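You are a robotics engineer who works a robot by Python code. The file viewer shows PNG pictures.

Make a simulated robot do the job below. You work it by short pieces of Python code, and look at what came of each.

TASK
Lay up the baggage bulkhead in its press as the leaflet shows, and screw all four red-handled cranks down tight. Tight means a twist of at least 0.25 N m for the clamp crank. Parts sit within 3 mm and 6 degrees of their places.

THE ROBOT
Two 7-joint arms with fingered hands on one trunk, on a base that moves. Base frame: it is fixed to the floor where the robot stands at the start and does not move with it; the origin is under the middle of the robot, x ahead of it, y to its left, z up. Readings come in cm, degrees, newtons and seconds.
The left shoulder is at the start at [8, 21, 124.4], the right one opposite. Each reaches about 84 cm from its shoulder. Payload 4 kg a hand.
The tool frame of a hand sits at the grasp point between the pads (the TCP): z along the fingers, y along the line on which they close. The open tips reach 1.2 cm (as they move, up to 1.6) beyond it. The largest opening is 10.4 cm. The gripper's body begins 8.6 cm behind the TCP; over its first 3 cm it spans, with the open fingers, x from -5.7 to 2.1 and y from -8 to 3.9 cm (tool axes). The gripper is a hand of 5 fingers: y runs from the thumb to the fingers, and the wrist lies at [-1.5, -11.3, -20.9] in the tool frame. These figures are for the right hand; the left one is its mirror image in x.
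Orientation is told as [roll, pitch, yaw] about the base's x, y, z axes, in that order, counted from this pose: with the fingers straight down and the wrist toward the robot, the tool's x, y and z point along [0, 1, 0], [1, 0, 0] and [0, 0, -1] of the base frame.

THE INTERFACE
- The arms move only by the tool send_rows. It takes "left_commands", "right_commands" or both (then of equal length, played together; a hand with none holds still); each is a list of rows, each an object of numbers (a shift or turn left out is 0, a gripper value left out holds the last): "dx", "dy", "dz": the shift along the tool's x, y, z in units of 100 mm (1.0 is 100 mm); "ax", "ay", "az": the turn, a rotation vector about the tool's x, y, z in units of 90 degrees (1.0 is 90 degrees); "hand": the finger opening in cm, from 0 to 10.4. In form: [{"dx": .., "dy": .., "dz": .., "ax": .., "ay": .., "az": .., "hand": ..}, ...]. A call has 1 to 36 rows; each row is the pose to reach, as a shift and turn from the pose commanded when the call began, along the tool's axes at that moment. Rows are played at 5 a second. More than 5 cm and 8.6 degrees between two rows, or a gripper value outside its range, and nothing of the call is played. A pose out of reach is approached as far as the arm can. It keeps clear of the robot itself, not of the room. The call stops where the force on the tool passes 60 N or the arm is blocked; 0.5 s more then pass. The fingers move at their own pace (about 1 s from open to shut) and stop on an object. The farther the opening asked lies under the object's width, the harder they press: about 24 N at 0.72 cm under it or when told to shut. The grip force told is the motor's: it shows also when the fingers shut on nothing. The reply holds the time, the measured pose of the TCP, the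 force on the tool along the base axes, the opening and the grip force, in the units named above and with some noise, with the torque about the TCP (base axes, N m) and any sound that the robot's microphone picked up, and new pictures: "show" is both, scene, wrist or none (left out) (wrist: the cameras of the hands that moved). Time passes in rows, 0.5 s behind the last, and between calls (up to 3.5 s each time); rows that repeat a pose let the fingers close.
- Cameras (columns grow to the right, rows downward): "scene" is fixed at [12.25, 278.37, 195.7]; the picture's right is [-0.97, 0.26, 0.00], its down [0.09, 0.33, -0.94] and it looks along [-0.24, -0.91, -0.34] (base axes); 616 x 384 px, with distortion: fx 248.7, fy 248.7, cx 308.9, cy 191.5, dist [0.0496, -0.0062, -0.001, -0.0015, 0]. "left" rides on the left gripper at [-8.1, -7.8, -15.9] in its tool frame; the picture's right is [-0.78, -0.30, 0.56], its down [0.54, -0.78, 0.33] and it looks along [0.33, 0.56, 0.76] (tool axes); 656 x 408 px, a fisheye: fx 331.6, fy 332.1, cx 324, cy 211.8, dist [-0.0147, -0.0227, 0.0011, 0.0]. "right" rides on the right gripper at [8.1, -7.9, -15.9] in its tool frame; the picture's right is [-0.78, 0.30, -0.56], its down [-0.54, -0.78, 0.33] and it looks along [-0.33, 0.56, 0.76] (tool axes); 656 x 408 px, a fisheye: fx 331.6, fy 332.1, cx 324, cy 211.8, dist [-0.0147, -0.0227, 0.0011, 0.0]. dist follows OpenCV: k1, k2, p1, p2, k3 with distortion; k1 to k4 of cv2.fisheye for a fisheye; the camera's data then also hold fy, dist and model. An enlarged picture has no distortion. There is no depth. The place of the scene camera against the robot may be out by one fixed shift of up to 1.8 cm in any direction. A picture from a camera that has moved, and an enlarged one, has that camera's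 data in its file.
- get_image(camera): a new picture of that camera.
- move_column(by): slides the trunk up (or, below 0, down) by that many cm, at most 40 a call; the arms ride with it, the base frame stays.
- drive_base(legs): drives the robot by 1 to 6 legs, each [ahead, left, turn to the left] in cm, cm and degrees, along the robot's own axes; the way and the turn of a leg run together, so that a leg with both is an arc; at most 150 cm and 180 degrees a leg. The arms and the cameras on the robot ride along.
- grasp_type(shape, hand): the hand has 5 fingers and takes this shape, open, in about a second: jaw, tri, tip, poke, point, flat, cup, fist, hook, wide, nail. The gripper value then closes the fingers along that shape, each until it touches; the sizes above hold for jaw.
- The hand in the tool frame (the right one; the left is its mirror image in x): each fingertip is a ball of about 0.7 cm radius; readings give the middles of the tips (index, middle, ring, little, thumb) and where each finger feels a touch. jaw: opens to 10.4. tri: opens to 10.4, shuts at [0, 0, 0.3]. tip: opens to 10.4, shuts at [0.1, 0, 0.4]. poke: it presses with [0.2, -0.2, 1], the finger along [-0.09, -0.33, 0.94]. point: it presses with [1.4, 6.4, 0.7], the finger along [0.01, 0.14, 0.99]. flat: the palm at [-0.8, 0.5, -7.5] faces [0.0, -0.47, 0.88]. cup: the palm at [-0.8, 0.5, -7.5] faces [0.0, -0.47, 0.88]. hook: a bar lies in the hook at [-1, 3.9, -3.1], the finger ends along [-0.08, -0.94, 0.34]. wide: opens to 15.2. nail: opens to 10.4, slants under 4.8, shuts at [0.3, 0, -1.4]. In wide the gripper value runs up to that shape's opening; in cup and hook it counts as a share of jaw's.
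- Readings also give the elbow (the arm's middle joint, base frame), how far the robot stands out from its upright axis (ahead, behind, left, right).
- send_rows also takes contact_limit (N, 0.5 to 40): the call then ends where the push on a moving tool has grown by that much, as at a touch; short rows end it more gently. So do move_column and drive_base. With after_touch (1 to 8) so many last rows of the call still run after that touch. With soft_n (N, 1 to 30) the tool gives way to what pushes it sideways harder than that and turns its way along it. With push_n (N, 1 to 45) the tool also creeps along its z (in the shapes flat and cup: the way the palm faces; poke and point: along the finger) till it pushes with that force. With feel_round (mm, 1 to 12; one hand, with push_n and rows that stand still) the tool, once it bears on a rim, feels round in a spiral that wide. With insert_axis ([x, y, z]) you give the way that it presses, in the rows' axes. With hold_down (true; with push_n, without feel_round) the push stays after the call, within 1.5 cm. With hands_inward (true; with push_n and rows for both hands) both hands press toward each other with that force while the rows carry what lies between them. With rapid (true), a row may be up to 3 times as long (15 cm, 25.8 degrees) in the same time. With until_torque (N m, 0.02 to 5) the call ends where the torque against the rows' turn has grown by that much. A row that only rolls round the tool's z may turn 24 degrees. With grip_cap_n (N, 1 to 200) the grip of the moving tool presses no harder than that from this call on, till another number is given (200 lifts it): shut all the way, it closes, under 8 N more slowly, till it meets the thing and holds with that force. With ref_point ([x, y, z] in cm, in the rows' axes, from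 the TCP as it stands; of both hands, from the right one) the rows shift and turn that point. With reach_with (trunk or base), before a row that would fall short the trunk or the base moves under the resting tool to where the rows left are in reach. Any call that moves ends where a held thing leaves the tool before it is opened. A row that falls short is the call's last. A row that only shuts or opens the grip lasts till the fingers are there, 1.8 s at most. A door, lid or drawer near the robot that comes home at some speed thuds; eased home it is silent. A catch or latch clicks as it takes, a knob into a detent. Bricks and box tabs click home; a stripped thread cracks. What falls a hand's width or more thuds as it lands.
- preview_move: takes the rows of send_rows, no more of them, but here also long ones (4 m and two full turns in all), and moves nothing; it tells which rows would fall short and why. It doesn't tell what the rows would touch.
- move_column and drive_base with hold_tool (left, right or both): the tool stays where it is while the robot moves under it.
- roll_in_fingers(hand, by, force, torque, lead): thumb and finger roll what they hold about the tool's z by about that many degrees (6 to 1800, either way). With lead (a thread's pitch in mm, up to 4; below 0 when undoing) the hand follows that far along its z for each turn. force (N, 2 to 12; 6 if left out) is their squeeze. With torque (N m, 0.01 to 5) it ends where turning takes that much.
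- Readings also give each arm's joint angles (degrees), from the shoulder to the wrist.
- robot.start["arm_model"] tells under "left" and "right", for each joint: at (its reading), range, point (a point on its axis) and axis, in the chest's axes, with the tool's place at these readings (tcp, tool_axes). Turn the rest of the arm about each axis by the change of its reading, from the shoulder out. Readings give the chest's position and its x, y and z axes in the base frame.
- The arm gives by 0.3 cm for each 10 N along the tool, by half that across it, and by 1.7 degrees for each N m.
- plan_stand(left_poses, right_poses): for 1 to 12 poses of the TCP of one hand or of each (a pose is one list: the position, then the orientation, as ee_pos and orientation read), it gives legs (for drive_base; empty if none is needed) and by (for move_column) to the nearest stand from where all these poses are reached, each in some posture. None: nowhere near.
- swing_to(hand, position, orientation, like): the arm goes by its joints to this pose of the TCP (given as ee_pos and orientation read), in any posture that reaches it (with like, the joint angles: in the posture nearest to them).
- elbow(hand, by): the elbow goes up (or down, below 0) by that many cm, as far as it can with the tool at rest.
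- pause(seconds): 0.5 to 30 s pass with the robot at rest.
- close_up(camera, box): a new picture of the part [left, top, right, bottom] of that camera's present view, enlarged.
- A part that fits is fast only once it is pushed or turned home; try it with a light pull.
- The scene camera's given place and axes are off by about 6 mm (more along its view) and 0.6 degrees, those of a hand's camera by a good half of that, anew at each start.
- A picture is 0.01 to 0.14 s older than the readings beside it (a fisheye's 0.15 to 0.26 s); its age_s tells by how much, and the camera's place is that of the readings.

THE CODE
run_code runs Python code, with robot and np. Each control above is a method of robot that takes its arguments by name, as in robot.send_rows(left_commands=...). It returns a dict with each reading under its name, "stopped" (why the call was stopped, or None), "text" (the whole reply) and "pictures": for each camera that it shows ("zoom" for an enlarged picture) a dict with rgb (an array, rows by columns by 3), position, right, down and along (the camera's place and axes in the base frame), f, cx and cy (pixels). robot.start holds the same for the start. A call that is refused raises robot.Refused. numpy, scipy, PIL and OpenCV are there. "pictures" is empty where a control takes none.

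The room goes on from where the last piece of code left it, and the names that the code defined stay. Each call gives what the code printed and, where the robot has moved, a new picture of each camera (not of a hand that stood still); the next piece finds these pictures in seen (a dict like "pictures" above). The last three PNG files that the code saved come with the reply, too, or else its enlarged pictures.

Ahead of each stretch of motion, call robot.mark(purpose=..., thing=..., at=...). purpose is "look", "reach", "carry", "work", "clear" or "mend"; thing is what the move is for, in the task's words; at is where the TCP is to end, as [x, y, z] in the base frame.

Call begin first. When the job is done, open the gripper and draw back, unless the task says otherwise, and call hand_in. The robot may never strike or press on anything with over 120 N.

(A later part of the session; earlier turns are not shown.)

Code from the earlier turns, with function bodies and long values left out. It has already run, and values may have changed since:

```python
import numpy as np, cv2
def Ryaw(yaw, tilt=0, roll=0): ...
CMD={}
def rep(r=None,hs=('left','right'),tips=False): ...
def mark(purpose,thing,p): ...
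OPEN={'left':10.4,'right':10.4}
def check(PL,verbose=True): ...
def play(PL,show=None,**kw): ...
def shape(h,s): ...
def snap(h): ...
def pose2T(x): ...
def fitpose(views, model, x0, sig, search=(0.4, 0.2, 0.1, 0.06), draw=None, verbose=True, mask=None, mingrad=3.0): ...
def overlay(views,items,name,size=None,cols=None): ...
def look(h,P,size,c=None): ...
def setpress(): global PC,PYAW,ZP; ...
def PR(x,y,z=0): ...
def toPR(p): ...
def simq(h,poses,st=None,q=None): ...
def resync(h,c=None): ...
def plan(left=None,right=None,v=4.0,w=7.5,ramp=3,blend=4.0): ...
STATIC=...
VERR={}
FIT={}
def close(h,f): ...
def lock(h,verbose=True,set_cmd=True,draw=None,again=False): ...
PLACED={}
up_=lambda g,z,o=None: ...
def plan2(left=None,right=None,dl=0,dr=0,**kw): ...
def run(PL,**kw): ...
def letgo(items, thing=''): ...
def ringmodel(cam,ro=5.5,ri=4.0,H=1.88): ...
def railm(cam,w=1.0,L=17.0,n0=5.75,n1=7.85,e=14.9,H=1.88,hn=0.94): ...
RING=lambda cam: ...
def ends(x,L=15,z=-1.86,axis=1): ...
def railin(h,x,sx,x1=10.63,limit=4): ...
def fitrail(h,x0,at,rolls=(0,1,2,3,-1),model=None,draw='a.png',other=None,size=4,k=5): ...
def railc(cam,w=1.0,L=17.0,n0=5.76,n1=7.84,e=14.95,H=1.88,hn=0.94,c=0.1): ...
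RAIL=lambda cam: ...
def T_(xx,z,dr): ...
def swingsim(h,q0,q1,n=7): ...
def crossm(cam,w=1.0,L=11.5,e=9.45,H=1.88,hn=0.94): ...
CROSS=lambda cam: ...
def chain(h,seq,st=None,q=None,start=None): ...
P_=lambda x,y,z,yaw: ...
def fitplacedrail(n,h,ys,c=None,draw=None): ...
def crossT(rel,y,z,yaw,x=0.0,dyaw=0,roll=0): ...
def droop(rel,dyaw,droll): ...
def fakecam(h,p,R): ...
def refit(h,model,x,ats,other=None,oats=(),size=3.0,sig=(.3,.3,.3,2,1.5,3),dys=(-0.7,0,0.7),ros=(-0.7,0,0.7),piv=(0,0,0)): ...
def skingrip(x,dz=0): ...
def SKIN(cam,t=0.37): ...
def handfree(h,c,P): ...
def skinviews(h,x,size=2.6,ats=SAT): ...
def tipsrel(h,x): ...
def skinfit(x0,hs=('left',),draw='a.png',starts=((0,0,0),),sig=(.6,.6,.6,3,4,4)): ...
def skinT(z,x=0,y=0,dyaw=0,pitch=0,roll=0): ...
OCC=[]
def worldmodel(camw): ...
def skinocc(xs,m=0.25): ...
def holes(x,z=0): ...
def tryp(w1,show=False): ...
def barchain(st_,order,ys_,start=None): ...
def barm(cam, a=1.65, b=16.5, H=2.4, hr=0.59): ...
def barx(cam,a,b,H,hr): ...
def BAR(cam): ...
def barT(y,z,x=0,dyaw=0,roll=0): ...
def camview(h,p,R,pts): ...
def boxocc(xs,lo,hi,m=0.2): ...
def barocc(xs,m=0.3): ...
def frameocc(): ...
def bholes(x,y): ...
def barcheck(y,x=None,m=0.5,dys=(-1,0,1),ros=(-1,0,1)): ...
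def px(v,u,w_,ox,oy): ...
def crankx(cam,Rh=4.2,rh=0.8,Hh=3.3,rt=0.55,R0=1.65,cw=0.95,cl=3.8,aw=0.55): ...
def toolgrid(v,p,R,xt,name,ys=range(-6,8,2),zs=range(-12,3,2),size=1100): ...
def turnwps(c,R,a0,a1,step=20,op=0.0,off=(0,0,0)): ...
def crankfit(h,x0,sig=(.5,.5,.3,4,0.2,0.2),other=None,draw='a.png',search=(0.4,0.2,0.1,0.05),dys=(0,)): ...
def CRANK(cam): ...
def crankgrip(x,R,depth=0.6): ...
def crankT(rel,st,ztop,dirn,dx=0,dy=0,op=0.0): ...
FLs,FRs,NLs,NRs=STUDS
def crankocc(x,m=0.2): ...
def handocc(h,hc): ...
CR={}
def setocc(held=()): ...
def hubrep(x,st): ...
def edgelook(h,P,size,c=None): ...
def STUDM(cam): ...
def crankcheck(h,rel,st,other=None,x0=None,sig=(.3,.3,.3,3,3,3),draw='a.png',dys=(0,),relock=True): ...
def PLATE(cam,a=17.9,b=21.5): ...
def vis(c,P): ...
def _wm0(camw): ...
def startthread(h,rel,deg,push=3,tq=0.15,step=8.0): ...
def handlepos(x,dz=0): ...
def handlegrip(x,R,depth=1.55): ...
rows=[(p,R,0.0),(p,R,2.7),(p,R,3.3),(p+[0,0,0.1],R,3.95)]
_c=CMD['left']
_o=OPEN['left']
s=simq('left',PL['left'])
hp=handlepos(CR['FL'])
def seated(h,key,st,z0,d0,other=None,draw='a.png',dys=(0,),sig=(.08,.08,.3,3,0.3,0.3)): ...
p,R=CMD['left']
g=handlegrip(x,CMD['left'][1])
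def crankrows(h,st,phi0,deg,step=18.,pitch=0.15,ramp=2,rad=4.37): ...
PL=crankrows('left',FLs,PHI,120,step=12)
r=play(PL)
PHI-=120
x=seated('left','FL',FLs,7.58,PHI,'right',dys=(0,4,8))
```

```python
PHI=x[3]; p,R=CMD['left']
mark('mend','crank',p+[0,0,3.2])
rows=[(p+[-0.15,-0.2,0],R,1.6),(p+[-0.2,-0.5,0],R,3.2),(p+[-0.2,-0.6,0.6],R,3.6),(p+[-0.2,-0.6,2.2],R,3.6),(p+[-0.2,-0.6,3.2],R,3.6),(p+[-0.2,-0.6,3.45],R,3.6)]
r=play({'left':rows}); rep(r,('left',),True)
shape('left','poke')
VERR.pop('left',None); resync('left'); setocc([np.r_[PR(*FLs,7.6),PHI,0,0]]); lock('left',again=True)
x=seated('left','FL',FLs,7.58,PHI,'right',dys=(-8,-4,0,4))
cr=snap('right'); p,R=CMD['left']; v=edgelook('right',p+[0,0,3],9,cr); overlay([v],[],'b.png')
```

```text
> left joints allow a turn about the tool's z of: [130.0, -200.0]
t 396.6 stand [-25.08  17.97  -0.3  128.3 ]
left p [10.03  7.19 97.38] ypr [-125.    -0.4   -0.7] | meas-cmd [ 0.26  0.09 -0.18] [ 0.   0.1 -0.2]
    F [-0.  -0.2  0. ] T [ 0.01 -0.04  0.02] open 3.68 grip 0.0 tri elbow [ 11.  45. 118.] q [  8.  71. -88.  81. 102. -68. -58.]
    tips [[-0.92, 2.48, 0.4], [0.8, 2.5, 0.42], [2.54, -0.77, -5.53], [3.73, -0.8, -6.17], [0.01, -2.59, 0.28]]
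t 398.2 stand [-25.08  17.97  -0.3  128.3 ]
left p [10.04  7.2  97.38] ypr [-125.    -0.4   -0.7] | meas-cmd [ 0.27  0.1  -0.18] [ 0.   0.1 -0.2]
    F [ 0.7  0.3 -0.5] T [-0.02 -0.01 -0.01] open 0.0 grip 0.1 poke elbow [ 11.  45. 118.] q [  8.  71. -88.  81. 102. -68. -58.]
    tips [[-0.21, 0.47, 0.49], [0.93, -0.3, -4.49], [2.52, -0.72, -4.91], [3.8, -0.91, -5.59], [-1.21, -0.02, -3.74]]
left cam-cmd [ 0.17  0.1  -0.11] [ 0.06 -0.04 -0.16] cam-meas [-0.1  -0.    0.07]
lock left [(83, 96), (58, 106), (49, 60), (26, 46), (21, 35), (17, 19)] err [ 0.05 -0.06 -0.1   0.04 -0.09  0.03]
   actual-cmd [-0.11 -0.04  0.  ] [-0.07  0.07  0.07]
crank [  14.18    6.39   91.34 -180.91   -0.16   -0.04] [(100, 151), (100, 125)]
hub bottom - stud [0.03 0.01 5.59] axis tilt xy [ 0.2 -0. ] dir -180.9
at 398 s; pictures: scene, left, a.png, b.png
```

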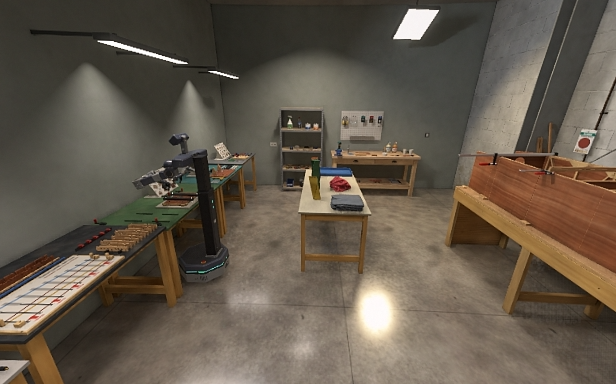

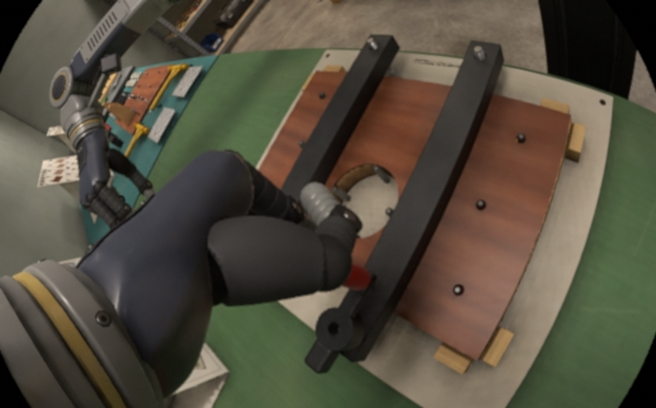

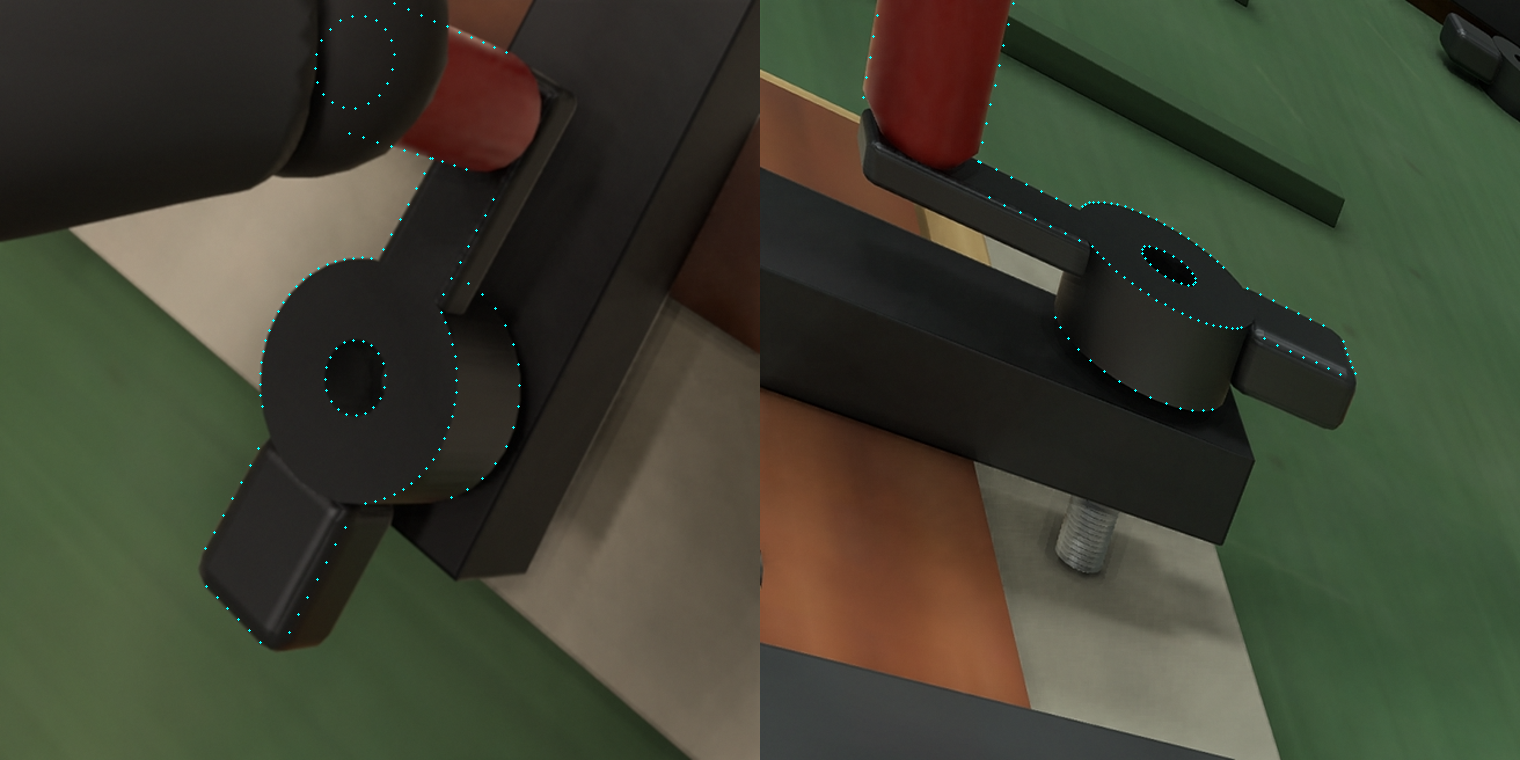

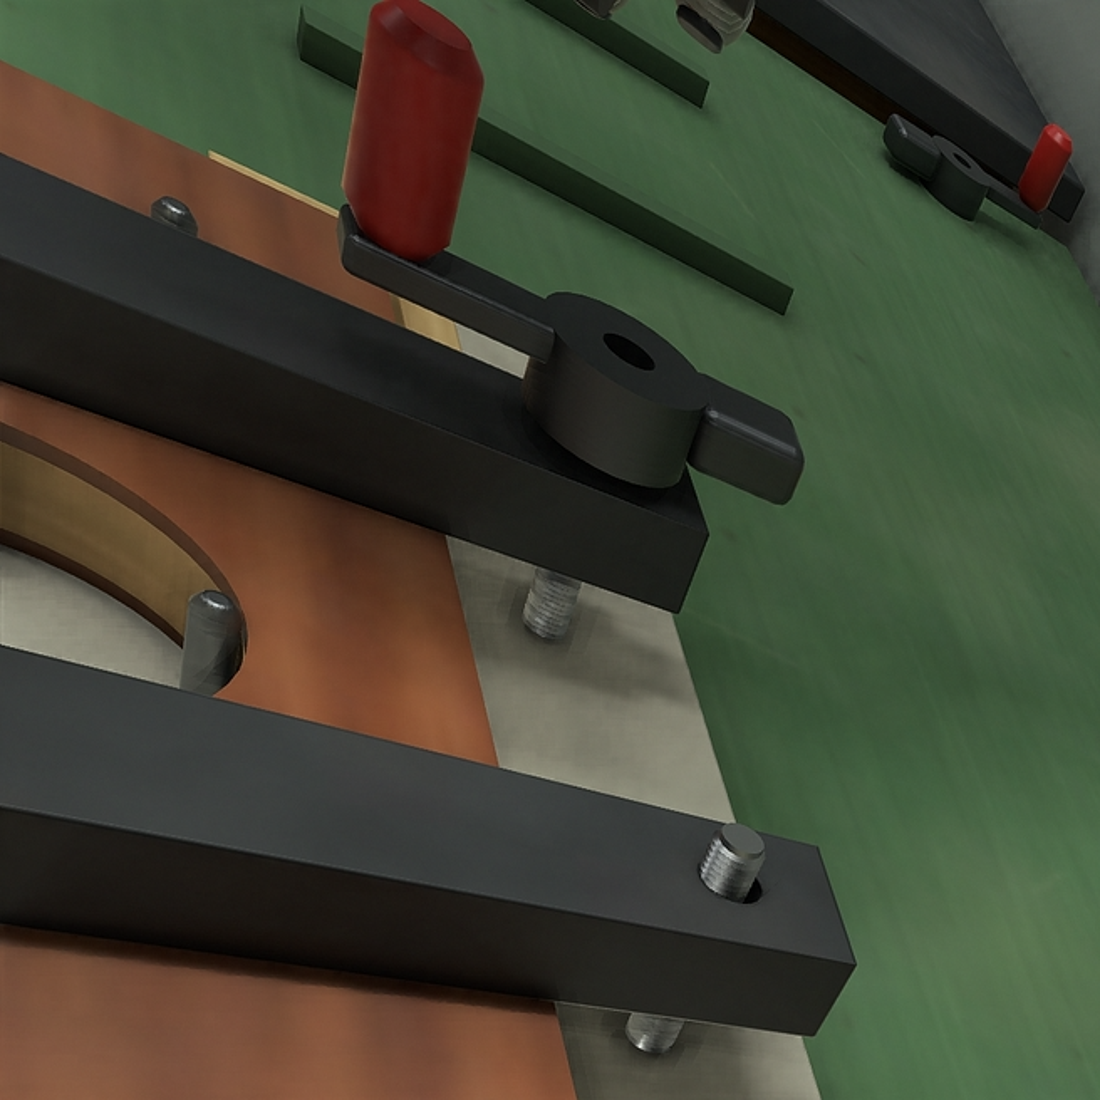

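```python
TIP={'left':np.array([-0.21,0.47,0.49]),'right':np.array([0.21,0.47,0.49])}
RF=4.4; LAGA=21.5
def fing(h,st,phi,z,R,rf=RF):
    a=np.radians(phi); return (PR(st[0],st[1],z)+rf*np.array([np.cos(a),np.sin(a),0])-R@TIP[h],R)
def arc(h,st,R,f0,f1,z0,z1,step=19.,rin=2,rout=2,rf=RF):
    n=1
    def prof(N):
        k=np.arange(N)+1.; return np.minimum(1,np.minimum(k/(rin+1e-9) if rin else 9,(N+1-k)/(rout+1e-9) if rout else 9))*np.ones(N)
    while prof(n).sum()*step<abs(f1-f0)-1e-6: n+=1
    s=np.cumsum(prof(n)); s/=s[-1]
    return [fing(h,st,f0+(f1-f0)*t,z0+(z1-z0)*t,R,rf) for t in s]
OPEN['left']=0.0
PHI=x[3]; RC=Ryaw(-115,15,0); zt=7.59+4.0-1.1
f0=PHI+33
PL=plan(left=[fing('left',FLs,f0,zt+2.3,RC),fing('left',FLs,f0,zt,RC)],v=1.5,w=7.5,ramp=1,blend=0.8)
rows=[(q[0],q[1]) for q in PL['left']]; print(len(rows))
f1=PHI+LAGA-540
rows+=arc('left',FLs,RC,f0,f1,zt,zt-0.22,step=20); print(len(rows))
PL={'left':rows}; s=simq('left',rows); print(s[:,3].min().round(0),s[:,4].max().round(2),check(PL))
for q in rows[:9]: print((q[1].T@(handlepos(CR['FL'])-q[0])-TIP['left']).round(1),end=' ')
```

```text
6
35
47.0 0.0 True
[-0.3 -0.7  1.4] [-1.1 -1.5  1. ] [-1.6 -2.  -0. ] [-1.6 -1.6 -1.3] [-1.6 -1.6 -1.5] [-1.6 -1.6 -1.6] [-1.  -1.1 -1.4] [-0.1  0.  -1.1] [ 0.4  1.4 -0.8]
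at 398 s; pictures: scene
```

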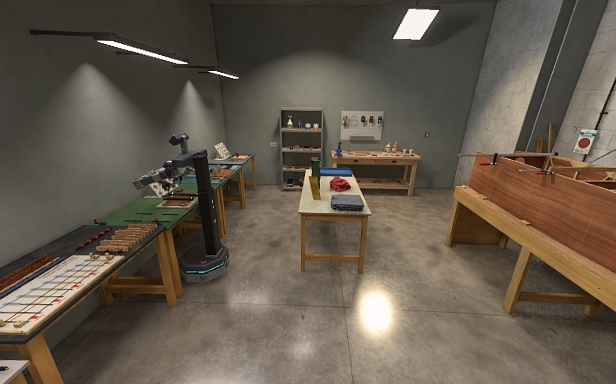

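```python
mark('work','crank',rows[-1][0])
r=play(PL); rep(r,('left',),True); PHI-=540
def afterturn(h,key,st,z0,phi,other=None,dys=(-8,0,8)):
    VERR.pop(h,None); CR.pop(key,None); setocc([np.r_[PR(*st,z0),phi,0,0]]); lock(h,again=True)
    return seated(h,key,st,z0,phi,other,dys=dys)
x=afterturn('left','FL',FLs,7.37,PHI,'right')
```

```text
> left_touch: [[0.18, 0.59, 0.26], -, -, -, -]
  > left joints allow a turn about the tool's z of: [90.0, -50.0]
t 405.7 stand [-25.08  17.97  -0.3  128.35]
left p [19.    8.57 94.5 ] ypr [-115.3   15.    -0.2] | meas-cmd [0.3  0.2  0.12] [ 0.1  0.2 -0.4]
    F [ 1.3  0.5 -1. ] T [-0.03  0.02  0.02] open 0.0 grip 0.1 poke elbow [  8.  46. 114.] q [ 12.  62. -80.  60. 112. -69. -81.]
    tips [[-0.23, -0.13, 0.25], [0.96, -0.35, -4.71], [2.48, -0.7, -5.64], [3.74, -0.87, -6.17], [-0.57, -0.27, -4.12]]
lock left [(50, 54), (55, 93), (30, 67), (20, 30), (14, 34), (19, 25)] err [ 0.09  0.01 -0.03  0.12 -0.03 -0.12]
   actual-cmd [0.08 0.14 0.03] [-0.01  0.01 -0.36]
crank [  14.18    6.39   91.13 -709.83   -0.08    0.07] [(106, 144), (125, 152)]
hub bottom - stud [0.03 0.   5.37] axis tilt xy [-0.1 -0.1] dir -709.8
at 406 s; pictures: scene, left, a.png
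```

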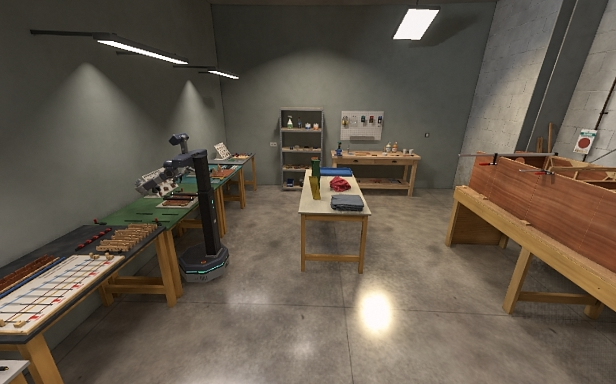

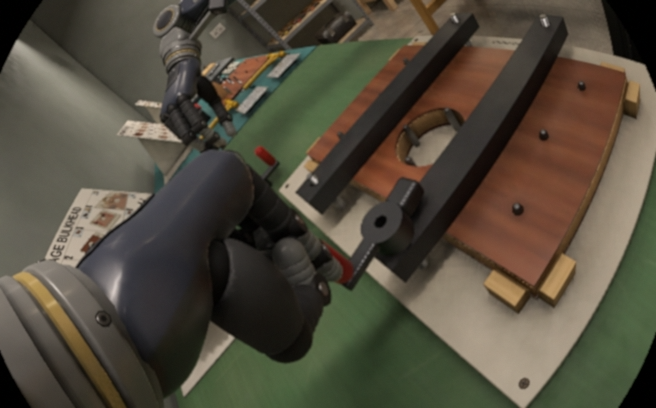

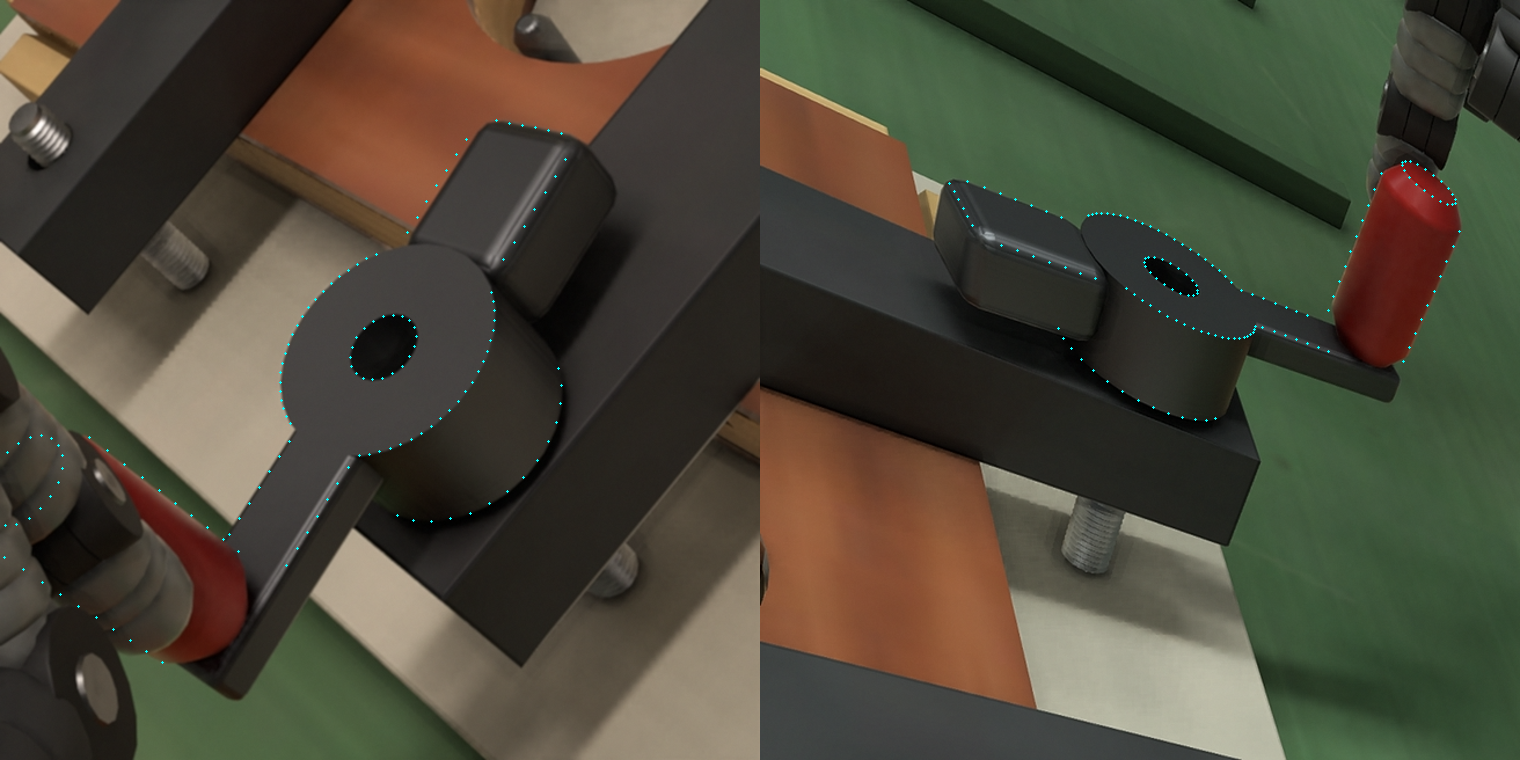

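```python
TIP={'left':np.array([-0.22,-0.1,0.28]),'right':np.array([0.22,-0.1,0.28])}
def fingang(h,st):
    p,R=CMD[h]; t=toPR(p+R@TIP[h]); return np.degrees(np.arctan2(t[1]-st[1],t[0]-st[0]))+PYAW,np.hypot(t[0]-st[0],t[1]-st[1]),t[2]
print(fingang('left',FLs)); PHI=x[3]%360
def spin(h,st,R,phi,ztop,deg,step=20,**kw):
    f0,r0,z0=fingang(h,st); f0=phi+((f0-phi+180)%360-180)
    zt=ztop+4.0-1.15
    rows=arc(h,st,R,f0,phi+LAGA-deg,zt,zt-0.15*deg/360,step=step)
    s=simq(h,rows); assert s[:,3].min()>3 and s[:,4].max()<0.1 and check({h:rows}),s[:,3].min()
    mark('work','crank',rows[-1][0]); r=play({h:rows},**kw); rep(r,(h,),True); return r
r=spin('left',FLs,RC,PHI,7.37,470); PHI-=470
x=afterturn('left','FL',FLs,7.17,PHI,'right')
```

```text
(np.float64(26.786683736667424), np.float64(4.983296217761284), np.float64(10.359196521279316))
  > left_touch: [[-0.83, 0.53, -0.32], -, -, -, -]
  > left joints allow a turn about the tool's z of: [90.0, -30.0]
t 411.1 stand [-25.08  17.97  -0.3  128.25]
left p [15.36  1.94 93.86] ypr [-114.9   14.9   -0.1] | meas-cmd [ 0.13 -0.02 -0.21] [0.1 0.  0.1]
    F [ 1.6  0.3 -0.3] T [-0.01  0.01  0.  ] open 0.0 grip 0.0 poke elbow [  9.  43. 114.] q [  4.  62. -82.  62. 111. -60. -73.]
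    tips [[-0.16, 0.33, 0.38], [0.96, -0.35, -4.71], [2.48, -0.7, -5.64], [3.74, -0.87, -6.17], [-0.57, -0.27, -4.12]]
lock left [(58, 101), (42, 47), (28, 33), (16, 35), (29, 35), (9, 12)] err [ 0.07 -0.09  0.14 -0.14  0.06 -0.1 ]
   actual-cmd [ 0.29 -0.07  0.08] [ 0.08 -0.13  0.13]
crank [  14.17    6.34   90.95 -456.19    0.27    0.17] [(92, 152), (81, 152)]
hub bottom - stud [ 0.03 -0.03  5.2 ] axis tilt xy [-0.2 -0.3] dir -456.2
at 411 s; pictures: scene, left, a.png
```

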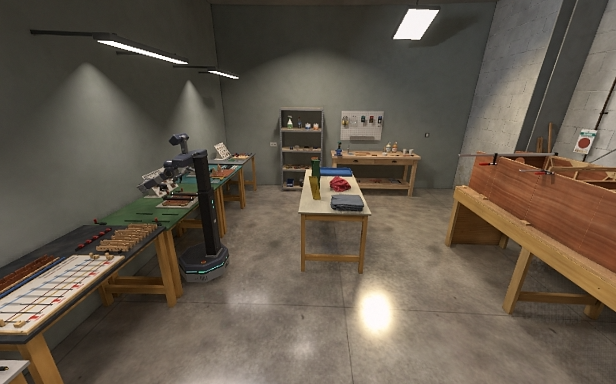

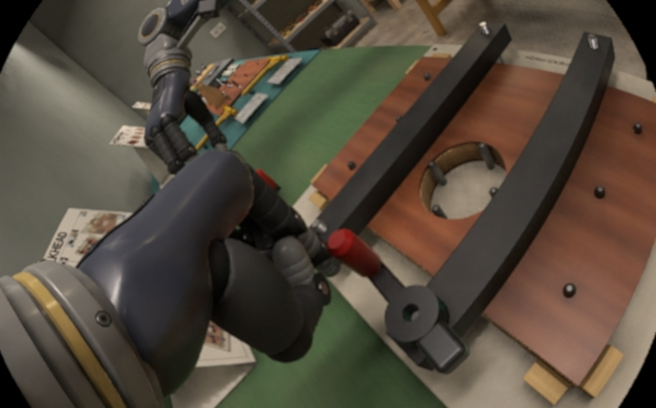

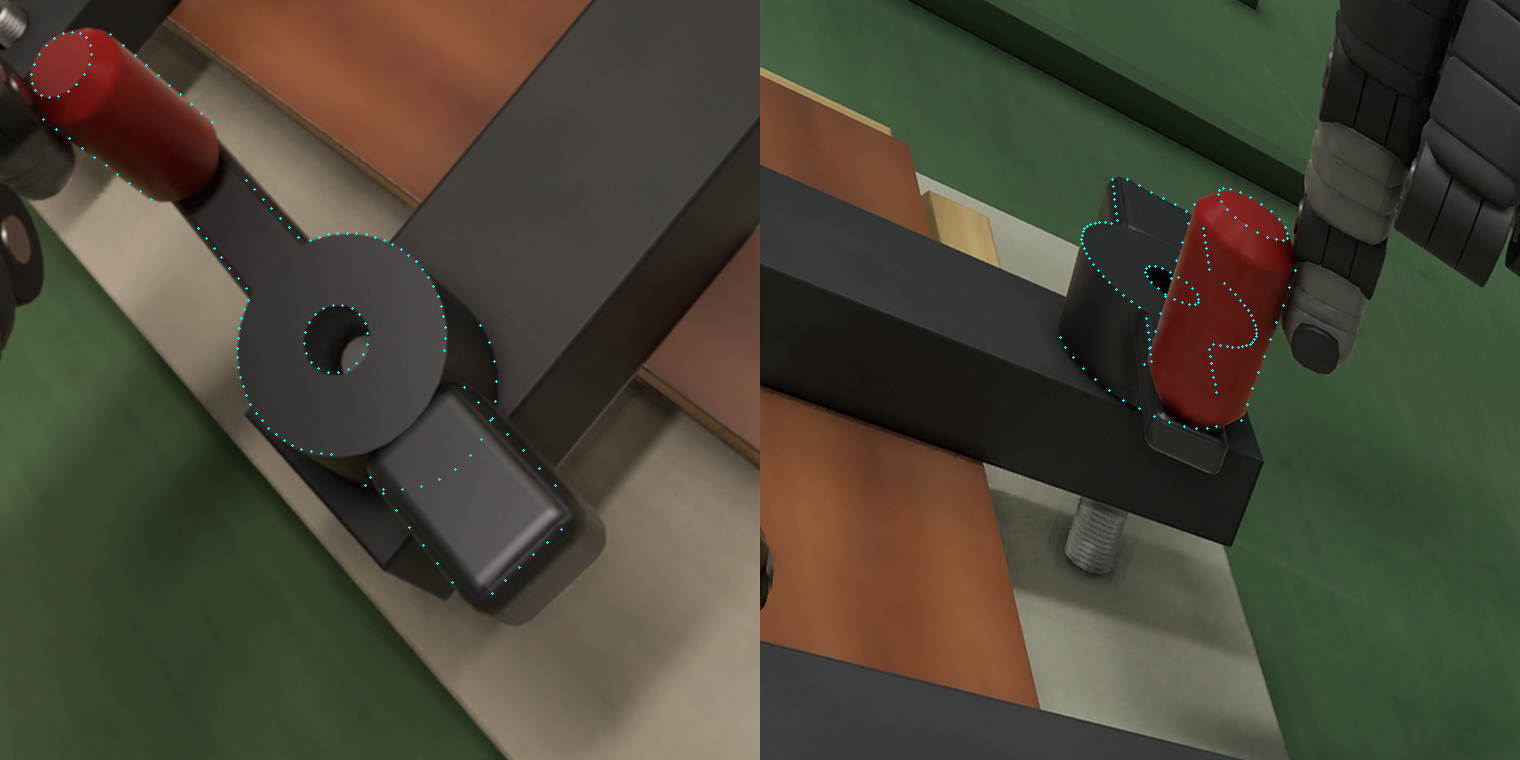

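```python
cl=snap('left'); cr=snap('right'); PHI=x[3]%360
vs=[look('left',PR(13,6.8,5),3.2,cl),edgelook('right',PR(14,6.8,5.2),3.0,cr),look('left',PR(6,6.8,4.5),3.2,cl),edgelook('right',PR(7,6.8,4.5),3.0,cr)]
OCC[:]=[crankocc(CR['FL'],0.1)]
xb=fitpose(vs,BAR,PLACED['Bb'],(.1,.1,.1,.2,0,0),search=(0.15,0.08,0.05),mask=vis); print(toPR(xb[:3]))
xk=fitpose(vs[:2],CRANK,x,(.1,.1,.1,1,0,0),search=(0.15,0.08,0.05)); hubrep(xk,FLs)
v=[edgelook('right',PR(13.5,6,5.2),1.0,cr),look('left',PR(13,8,5.2),1.2,cl)]
def gam(v,g=0.55):
    v=dict(v); v['rgb']=np.clip(255*(v['rgb']/255.)**g,0,255).astype(np.uint8); return v
overlay([gam(a) for a in v+vs[:2]],[(BAR,xb),(CRANK,xk)],'a.png')
vn0=look('left',PR(-14,6.8,5),2.5,cl)
```

```text
fit [-0.09, 6.44, 88.85, -90.15, 0.0, 0.0] inliers [(19, 22), (20, 21), (33, 39), (36, 37)]
[0.01428688 6.81022129 5.09551194]
fit [14.18, 6.36, 90.94, -456.14, 0.27, 0.17] inliers [(57, 93), (80, 152)]
hub bottom - stud [ 0.03 -0.01  5.18] axis tilt xy [-0.2 -0.3] dir -456.1
at 411 s; pictures: a.png
```

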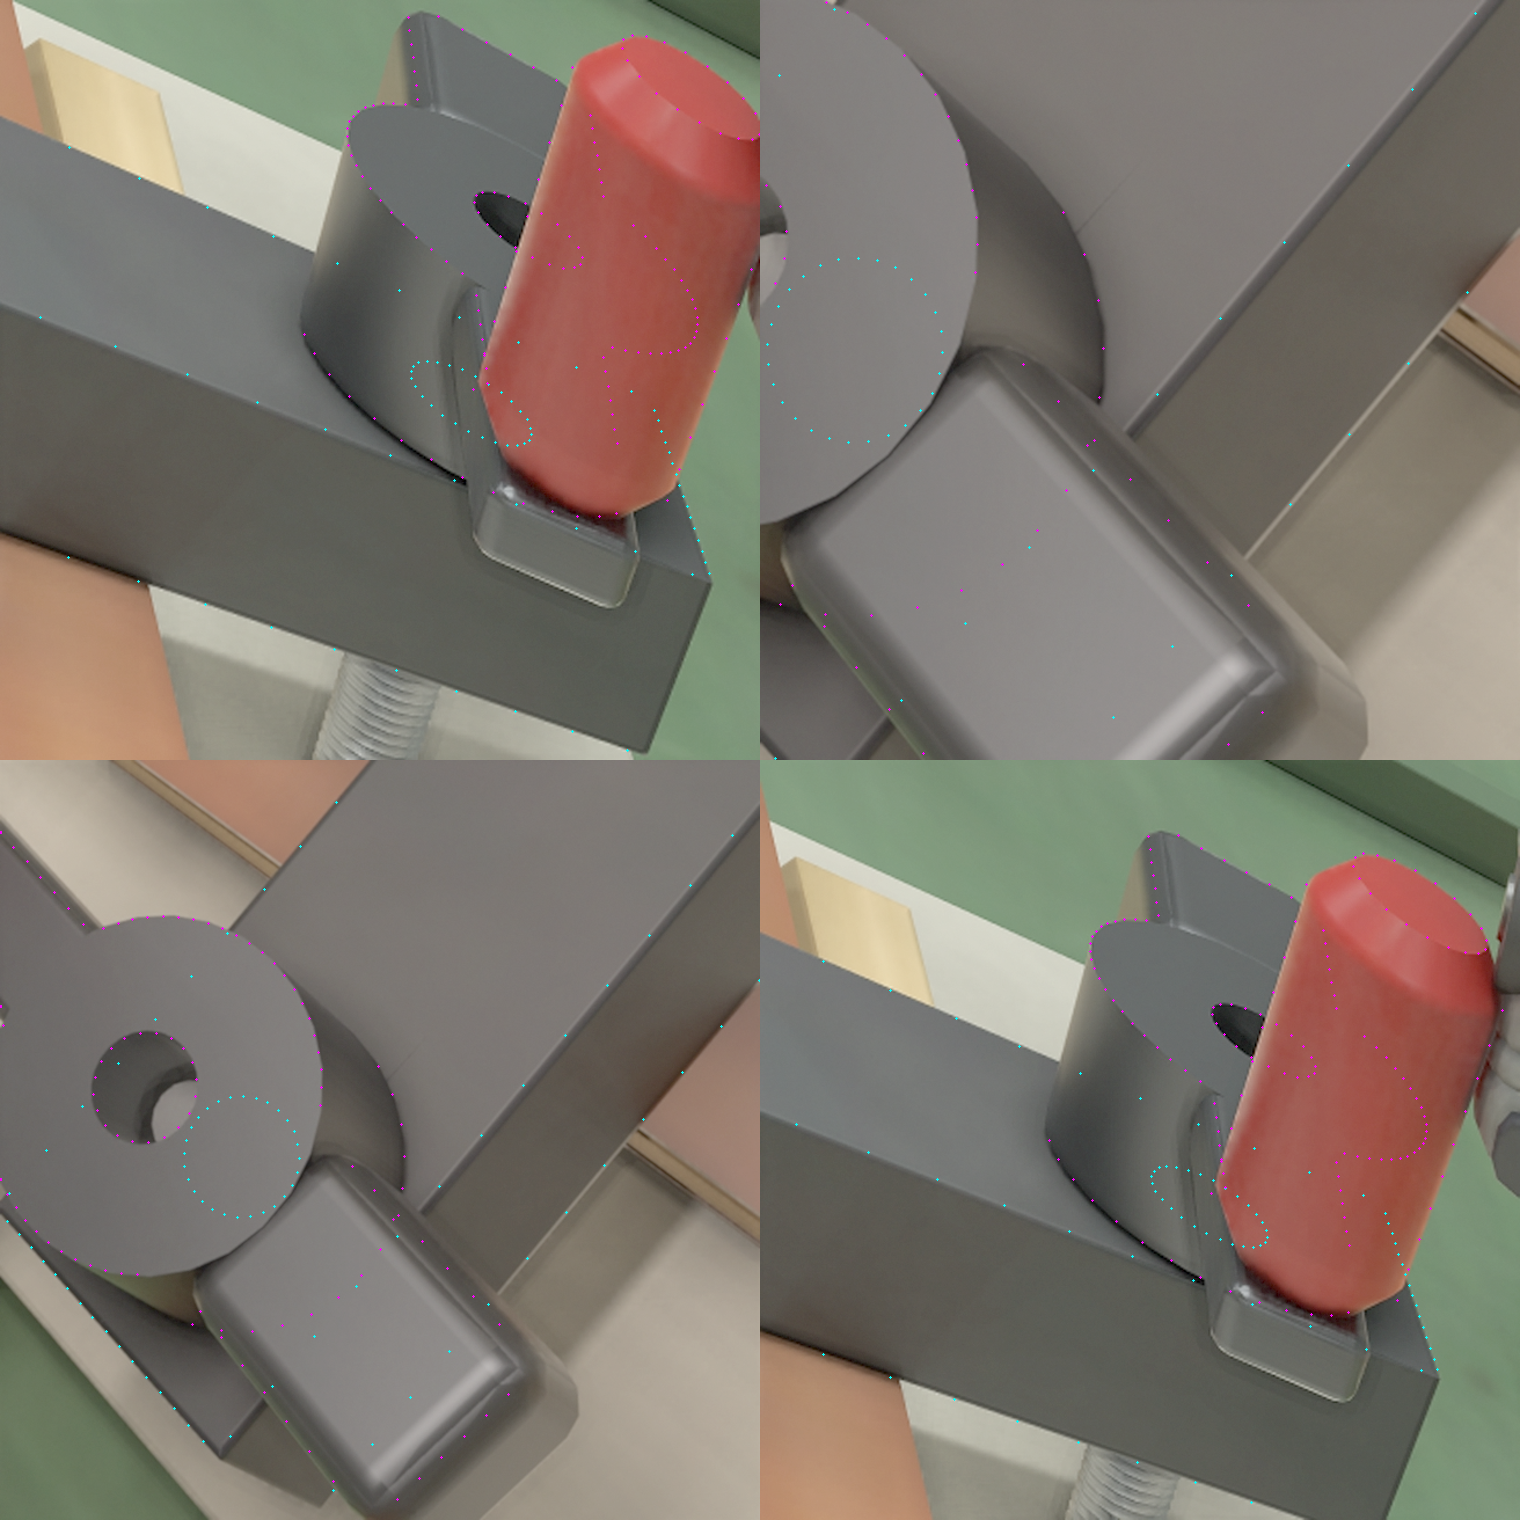

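```python
def spin(h,st,R,phi,ztop,deg,step=20,depth=1.2,**kw):
    f0,r0,z0=fingang(h,st); f0=phi+((f0-phi+180)%360-180)
    zt=ztop+4.0-depth
    rows=arc(h,st,R,f0,phi+LAGA-deg,zt,zt-0.15*deg/360,step=step,rin=2 if step>10 else 0,rout=2 if step>10 else 0)
    s=simq(h,rows); assert s[:,3].min()>3 and s[:,4].max()<0.1 and check({h:rows}),s[:,3].min()
    mark('work','crank',rows[-1][0]); r=play({h:rows},**kw); rep(r,(h,),True); return r
r=spin('left',FLs,RC,PHI,7.18,150,step=6.3,contact_limit=4)
VERR.pop('left',None); resync('left'); PHI=fingang('left',FLs)[0]-18
x=afterturn('left','FL',FLs,7.13,PHI,'right')
cl=snap('left'); cr=snap('right')
v=[edgelook('right',PR(13.5,6,5.2),1.0,cr),edgelook('right',PR(8,5,3),3,cr),vn0,edgelook('left',PR(-14,6.8,5),2.5,cl)]
overlay([gam(a) for a in v],[(BAR,xb)],'b.png')
```

```text
> left_touch: [[0.08, -0.3, -0.1], -, -, -, -]
  > left joints allow a turn about the tool's z of: [130.0, -200.0]
t 416.4 stand [-25.08  17.97  -0.3  128.27]
left p [11.11  9.49 93.84] ypr [-114.9   15.    -0.1] | meas-cmd [-0.1   0.13 -0.13] [0.  0.1 0.1]
    F [-0.9  0.7  0.1] T [-0.02 -0.01 -0.01] open 0.0 grip 0.0 poke elbow [  6.  51. 112.] q [ 23.  59. -90.  82. 107. -60. -70.]
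    tips [[-0.2, 0.25, 0.4], [0.96, -0.35, -4.71], [2.48, -0.7, -5.64], [3.74, -0.87, -6.17], [-0.57, -0.27, -4.12]]
left cam-cmd [-0.19 -0.03 -0.22] [0.03 0.12 0.14] cam-meas [-0.09 -0.15 -0.09]
lock left [(46, 52), (52, 67), (49, 86), (19, 35), (2, 33), (10, 12)] err [-0.04 -0.14  0.12  0.05 -0.27 -0.07]
   actual-cmd [-0.19 -0.04  0.18] [-0.08 -0.17  0.03]
crank [ 14.18   6.37  90.88 123.1   -0.43  -0.07] [(23, 152), (106, 125)]
hub bottom - stud [ 0.03 -0.    5.12] axis tilt xy [ 0.2 -0.4] dir 123.1
at 416 s; pictures: scene, left, a.png, b.png
```

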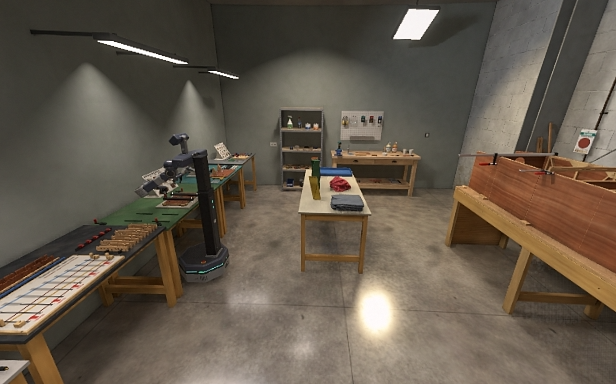

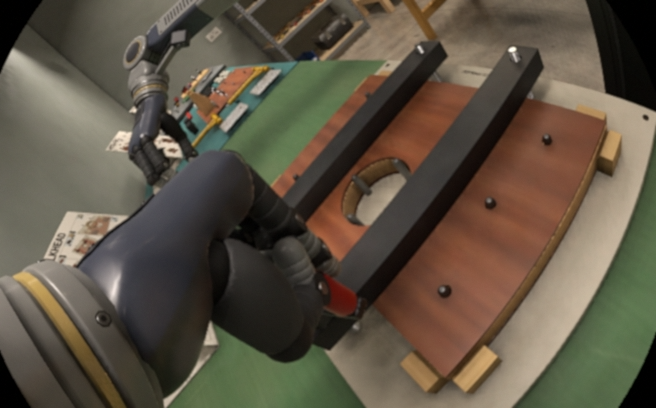

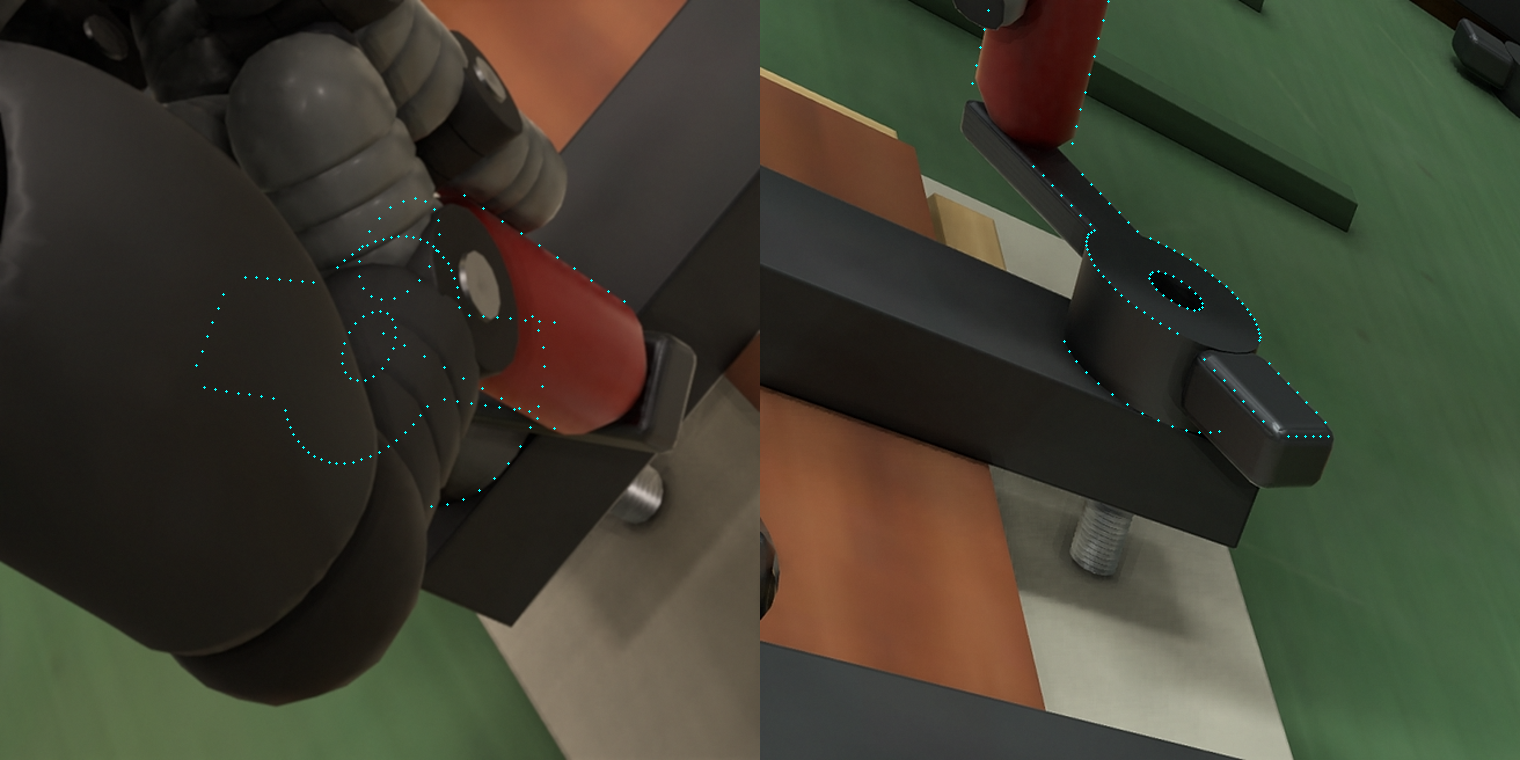

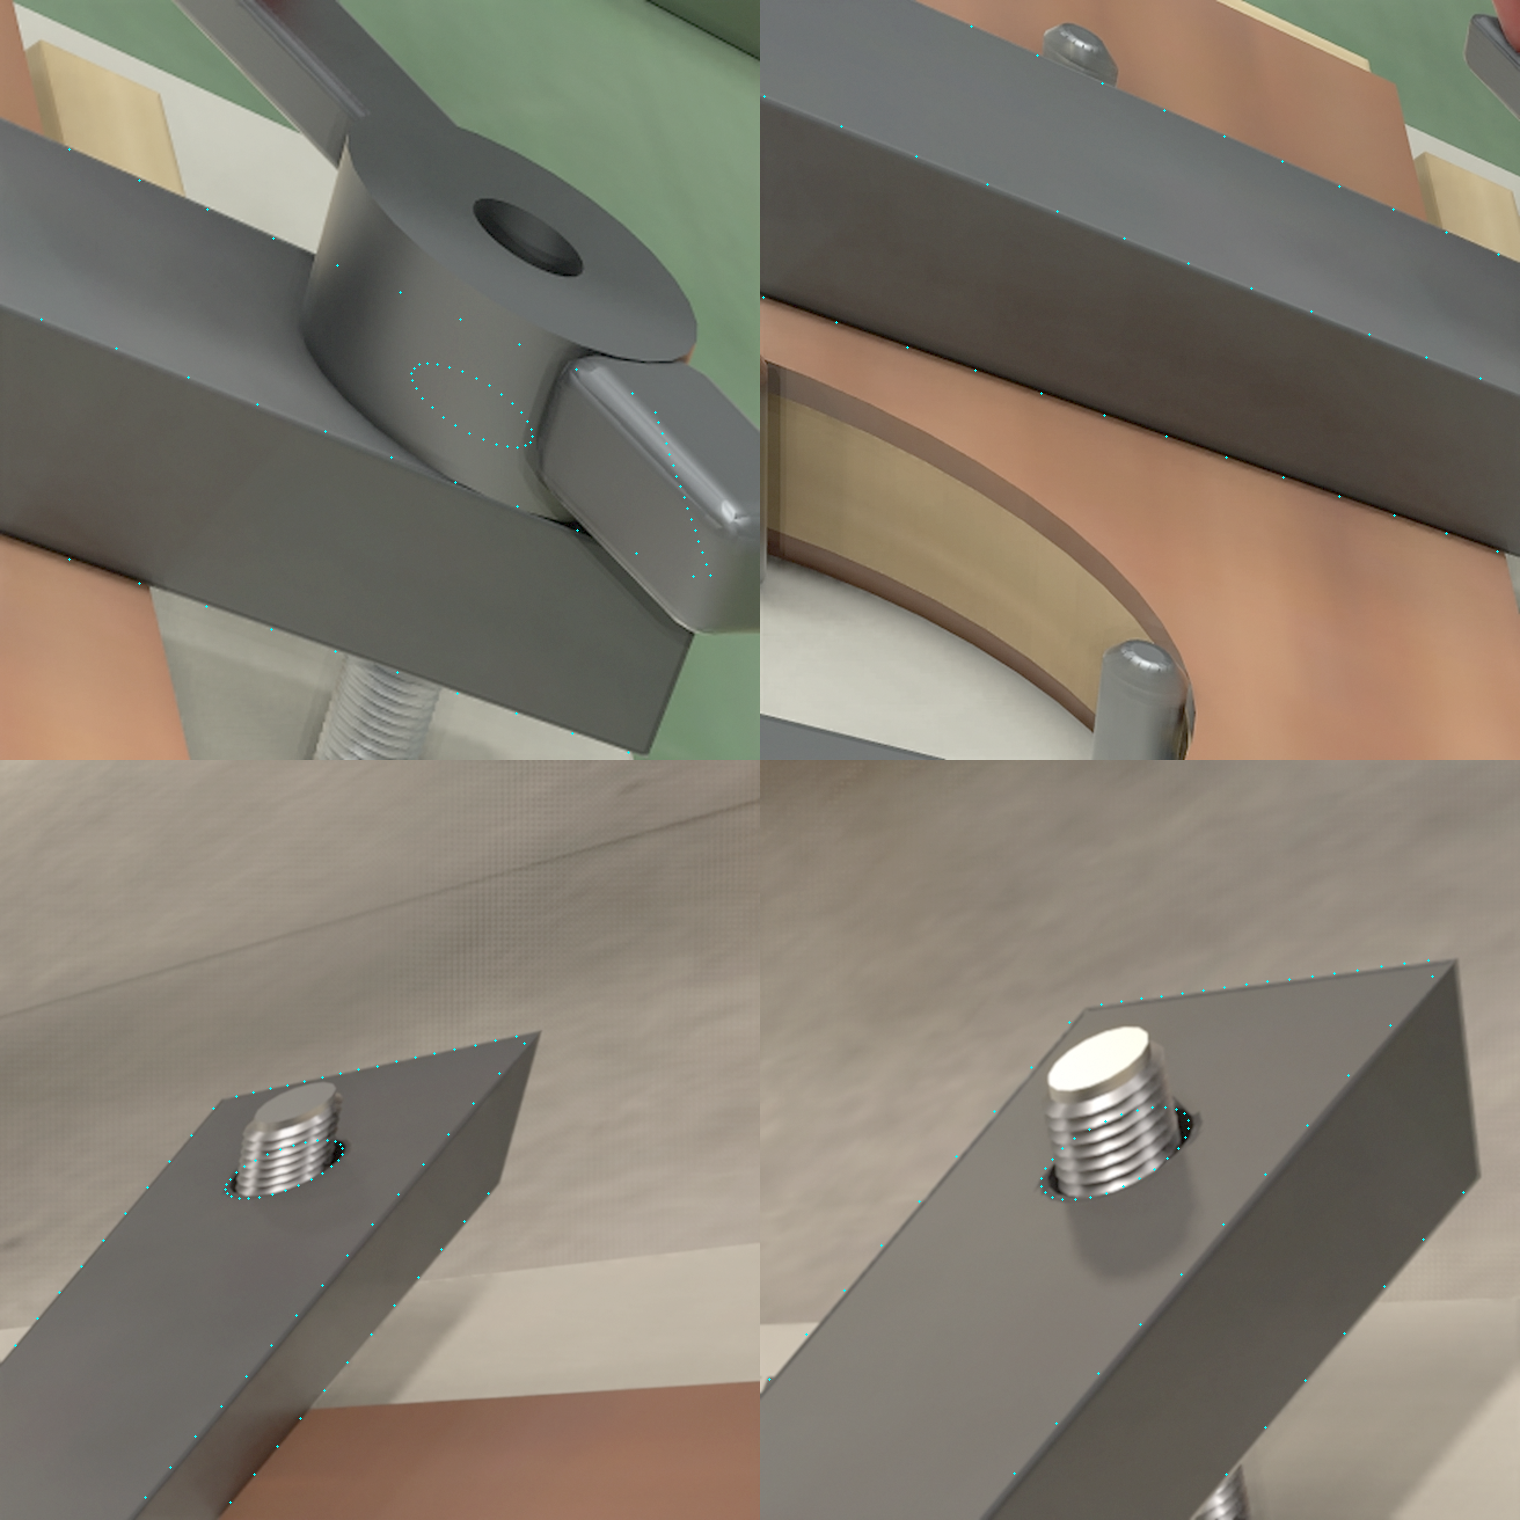

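```python
import inspect
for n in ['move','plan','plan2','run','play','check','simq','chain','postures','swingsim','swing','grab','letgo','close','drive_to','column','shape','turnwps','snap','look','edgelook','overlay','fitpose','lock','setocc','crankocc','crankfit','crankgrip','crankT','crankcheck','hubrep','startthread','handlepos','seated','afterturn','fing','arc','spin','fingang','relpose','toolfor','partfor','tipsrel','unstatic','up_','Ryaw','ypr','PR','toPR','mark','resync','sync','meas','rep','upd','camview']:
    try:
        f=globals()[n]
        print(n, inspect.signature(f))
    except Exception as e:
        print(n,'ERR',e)
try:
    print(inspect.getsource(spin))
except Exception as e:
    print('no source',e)
print(CMD, OPEN)
print(CR)
print([ (k if not isinstance(k,(tuple,list)) else k[0]) for k in STATIC][:30] if not isinstance(STATIC,dict) else list(STATIC.keys()))
```

```text
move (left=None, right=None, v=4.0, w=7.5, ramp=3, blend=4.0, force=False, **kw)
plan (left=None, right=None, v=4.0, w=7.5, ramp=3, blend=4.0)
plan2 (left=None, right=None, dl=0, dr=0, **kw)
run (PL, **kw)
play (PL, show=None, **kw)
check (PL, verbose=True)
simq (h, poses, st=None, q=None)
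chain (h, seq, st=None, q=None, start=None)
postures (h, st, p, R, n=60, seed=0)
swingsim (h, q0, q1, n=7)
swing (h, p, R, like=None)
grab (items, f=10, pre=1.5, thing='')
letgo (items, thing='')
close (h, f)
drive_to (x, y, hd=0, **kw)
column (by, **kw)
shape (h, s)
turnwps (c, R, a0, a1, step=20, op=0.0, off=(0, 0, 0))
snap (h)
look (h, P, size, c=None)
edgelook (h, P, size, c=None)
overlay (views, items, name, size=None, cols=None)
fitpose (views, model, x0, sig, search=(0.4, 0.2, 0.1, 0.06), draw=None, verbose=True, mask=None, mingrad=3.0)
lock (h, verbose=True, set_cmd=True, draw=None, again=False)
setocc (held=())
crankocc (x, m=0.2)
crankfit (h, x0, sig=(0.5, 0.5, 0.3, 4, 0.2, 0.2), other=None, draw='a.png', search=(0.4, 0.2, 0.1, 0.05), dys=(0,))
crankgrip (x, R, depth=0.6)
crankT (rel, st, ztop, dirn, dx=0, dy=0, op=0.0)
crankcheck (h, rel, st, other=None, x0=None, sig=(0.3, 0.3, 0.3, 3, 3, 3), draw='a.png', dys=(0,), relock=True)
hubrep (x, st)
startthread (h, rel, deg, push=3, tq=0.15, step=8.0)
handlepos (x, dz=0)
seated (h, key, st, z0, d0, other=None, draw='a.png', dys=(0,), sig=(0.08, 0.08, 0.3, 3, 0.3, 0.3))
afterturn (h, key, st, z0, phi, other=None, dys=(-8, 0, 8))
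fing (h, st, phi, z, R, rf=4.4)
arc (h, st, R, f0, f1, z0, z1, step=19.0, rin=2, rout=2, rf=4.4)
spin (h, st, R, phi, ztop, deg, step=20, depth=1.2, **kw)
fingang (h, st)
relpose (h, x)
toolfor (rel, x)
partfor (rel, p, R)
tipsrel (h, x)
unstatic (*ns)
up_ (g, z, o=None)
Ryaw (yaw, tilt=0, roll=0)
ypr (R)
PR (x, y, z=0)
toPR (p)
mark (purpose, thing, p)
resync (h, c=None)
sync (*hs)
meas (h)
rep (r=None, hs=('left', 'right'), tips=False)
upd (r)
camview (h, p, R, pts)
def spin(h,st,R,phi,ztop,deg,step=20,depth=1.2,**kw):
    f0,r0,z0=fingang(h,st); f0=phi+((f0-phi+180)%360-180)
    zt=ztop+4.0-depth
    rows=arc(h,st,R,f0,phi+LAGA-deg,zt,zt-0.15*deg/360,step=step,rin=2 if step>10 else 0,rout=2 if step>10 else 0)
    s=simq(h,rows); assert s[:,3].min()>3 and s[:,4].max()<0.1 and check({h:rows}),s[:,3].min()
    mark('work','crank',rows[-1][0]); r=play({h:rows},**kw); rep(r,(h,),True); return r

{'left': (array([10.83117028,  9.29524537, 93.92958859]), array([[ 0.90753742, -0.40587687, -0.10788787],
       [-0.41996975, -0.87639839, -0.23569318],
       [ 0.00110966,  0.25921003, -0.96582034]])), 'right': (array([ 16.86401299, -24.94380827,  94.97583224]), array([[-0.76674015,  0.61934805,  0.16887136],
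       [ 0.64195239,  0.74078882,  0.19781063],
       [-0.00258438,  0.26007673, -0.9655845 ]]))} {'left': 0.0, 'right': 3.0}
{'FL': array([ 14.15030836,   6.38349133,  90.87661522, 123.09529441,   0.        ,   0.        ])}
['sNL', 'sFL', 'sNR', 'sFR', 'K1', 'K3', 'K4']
at 416 s; pictures: none, as the robot has not moved
```

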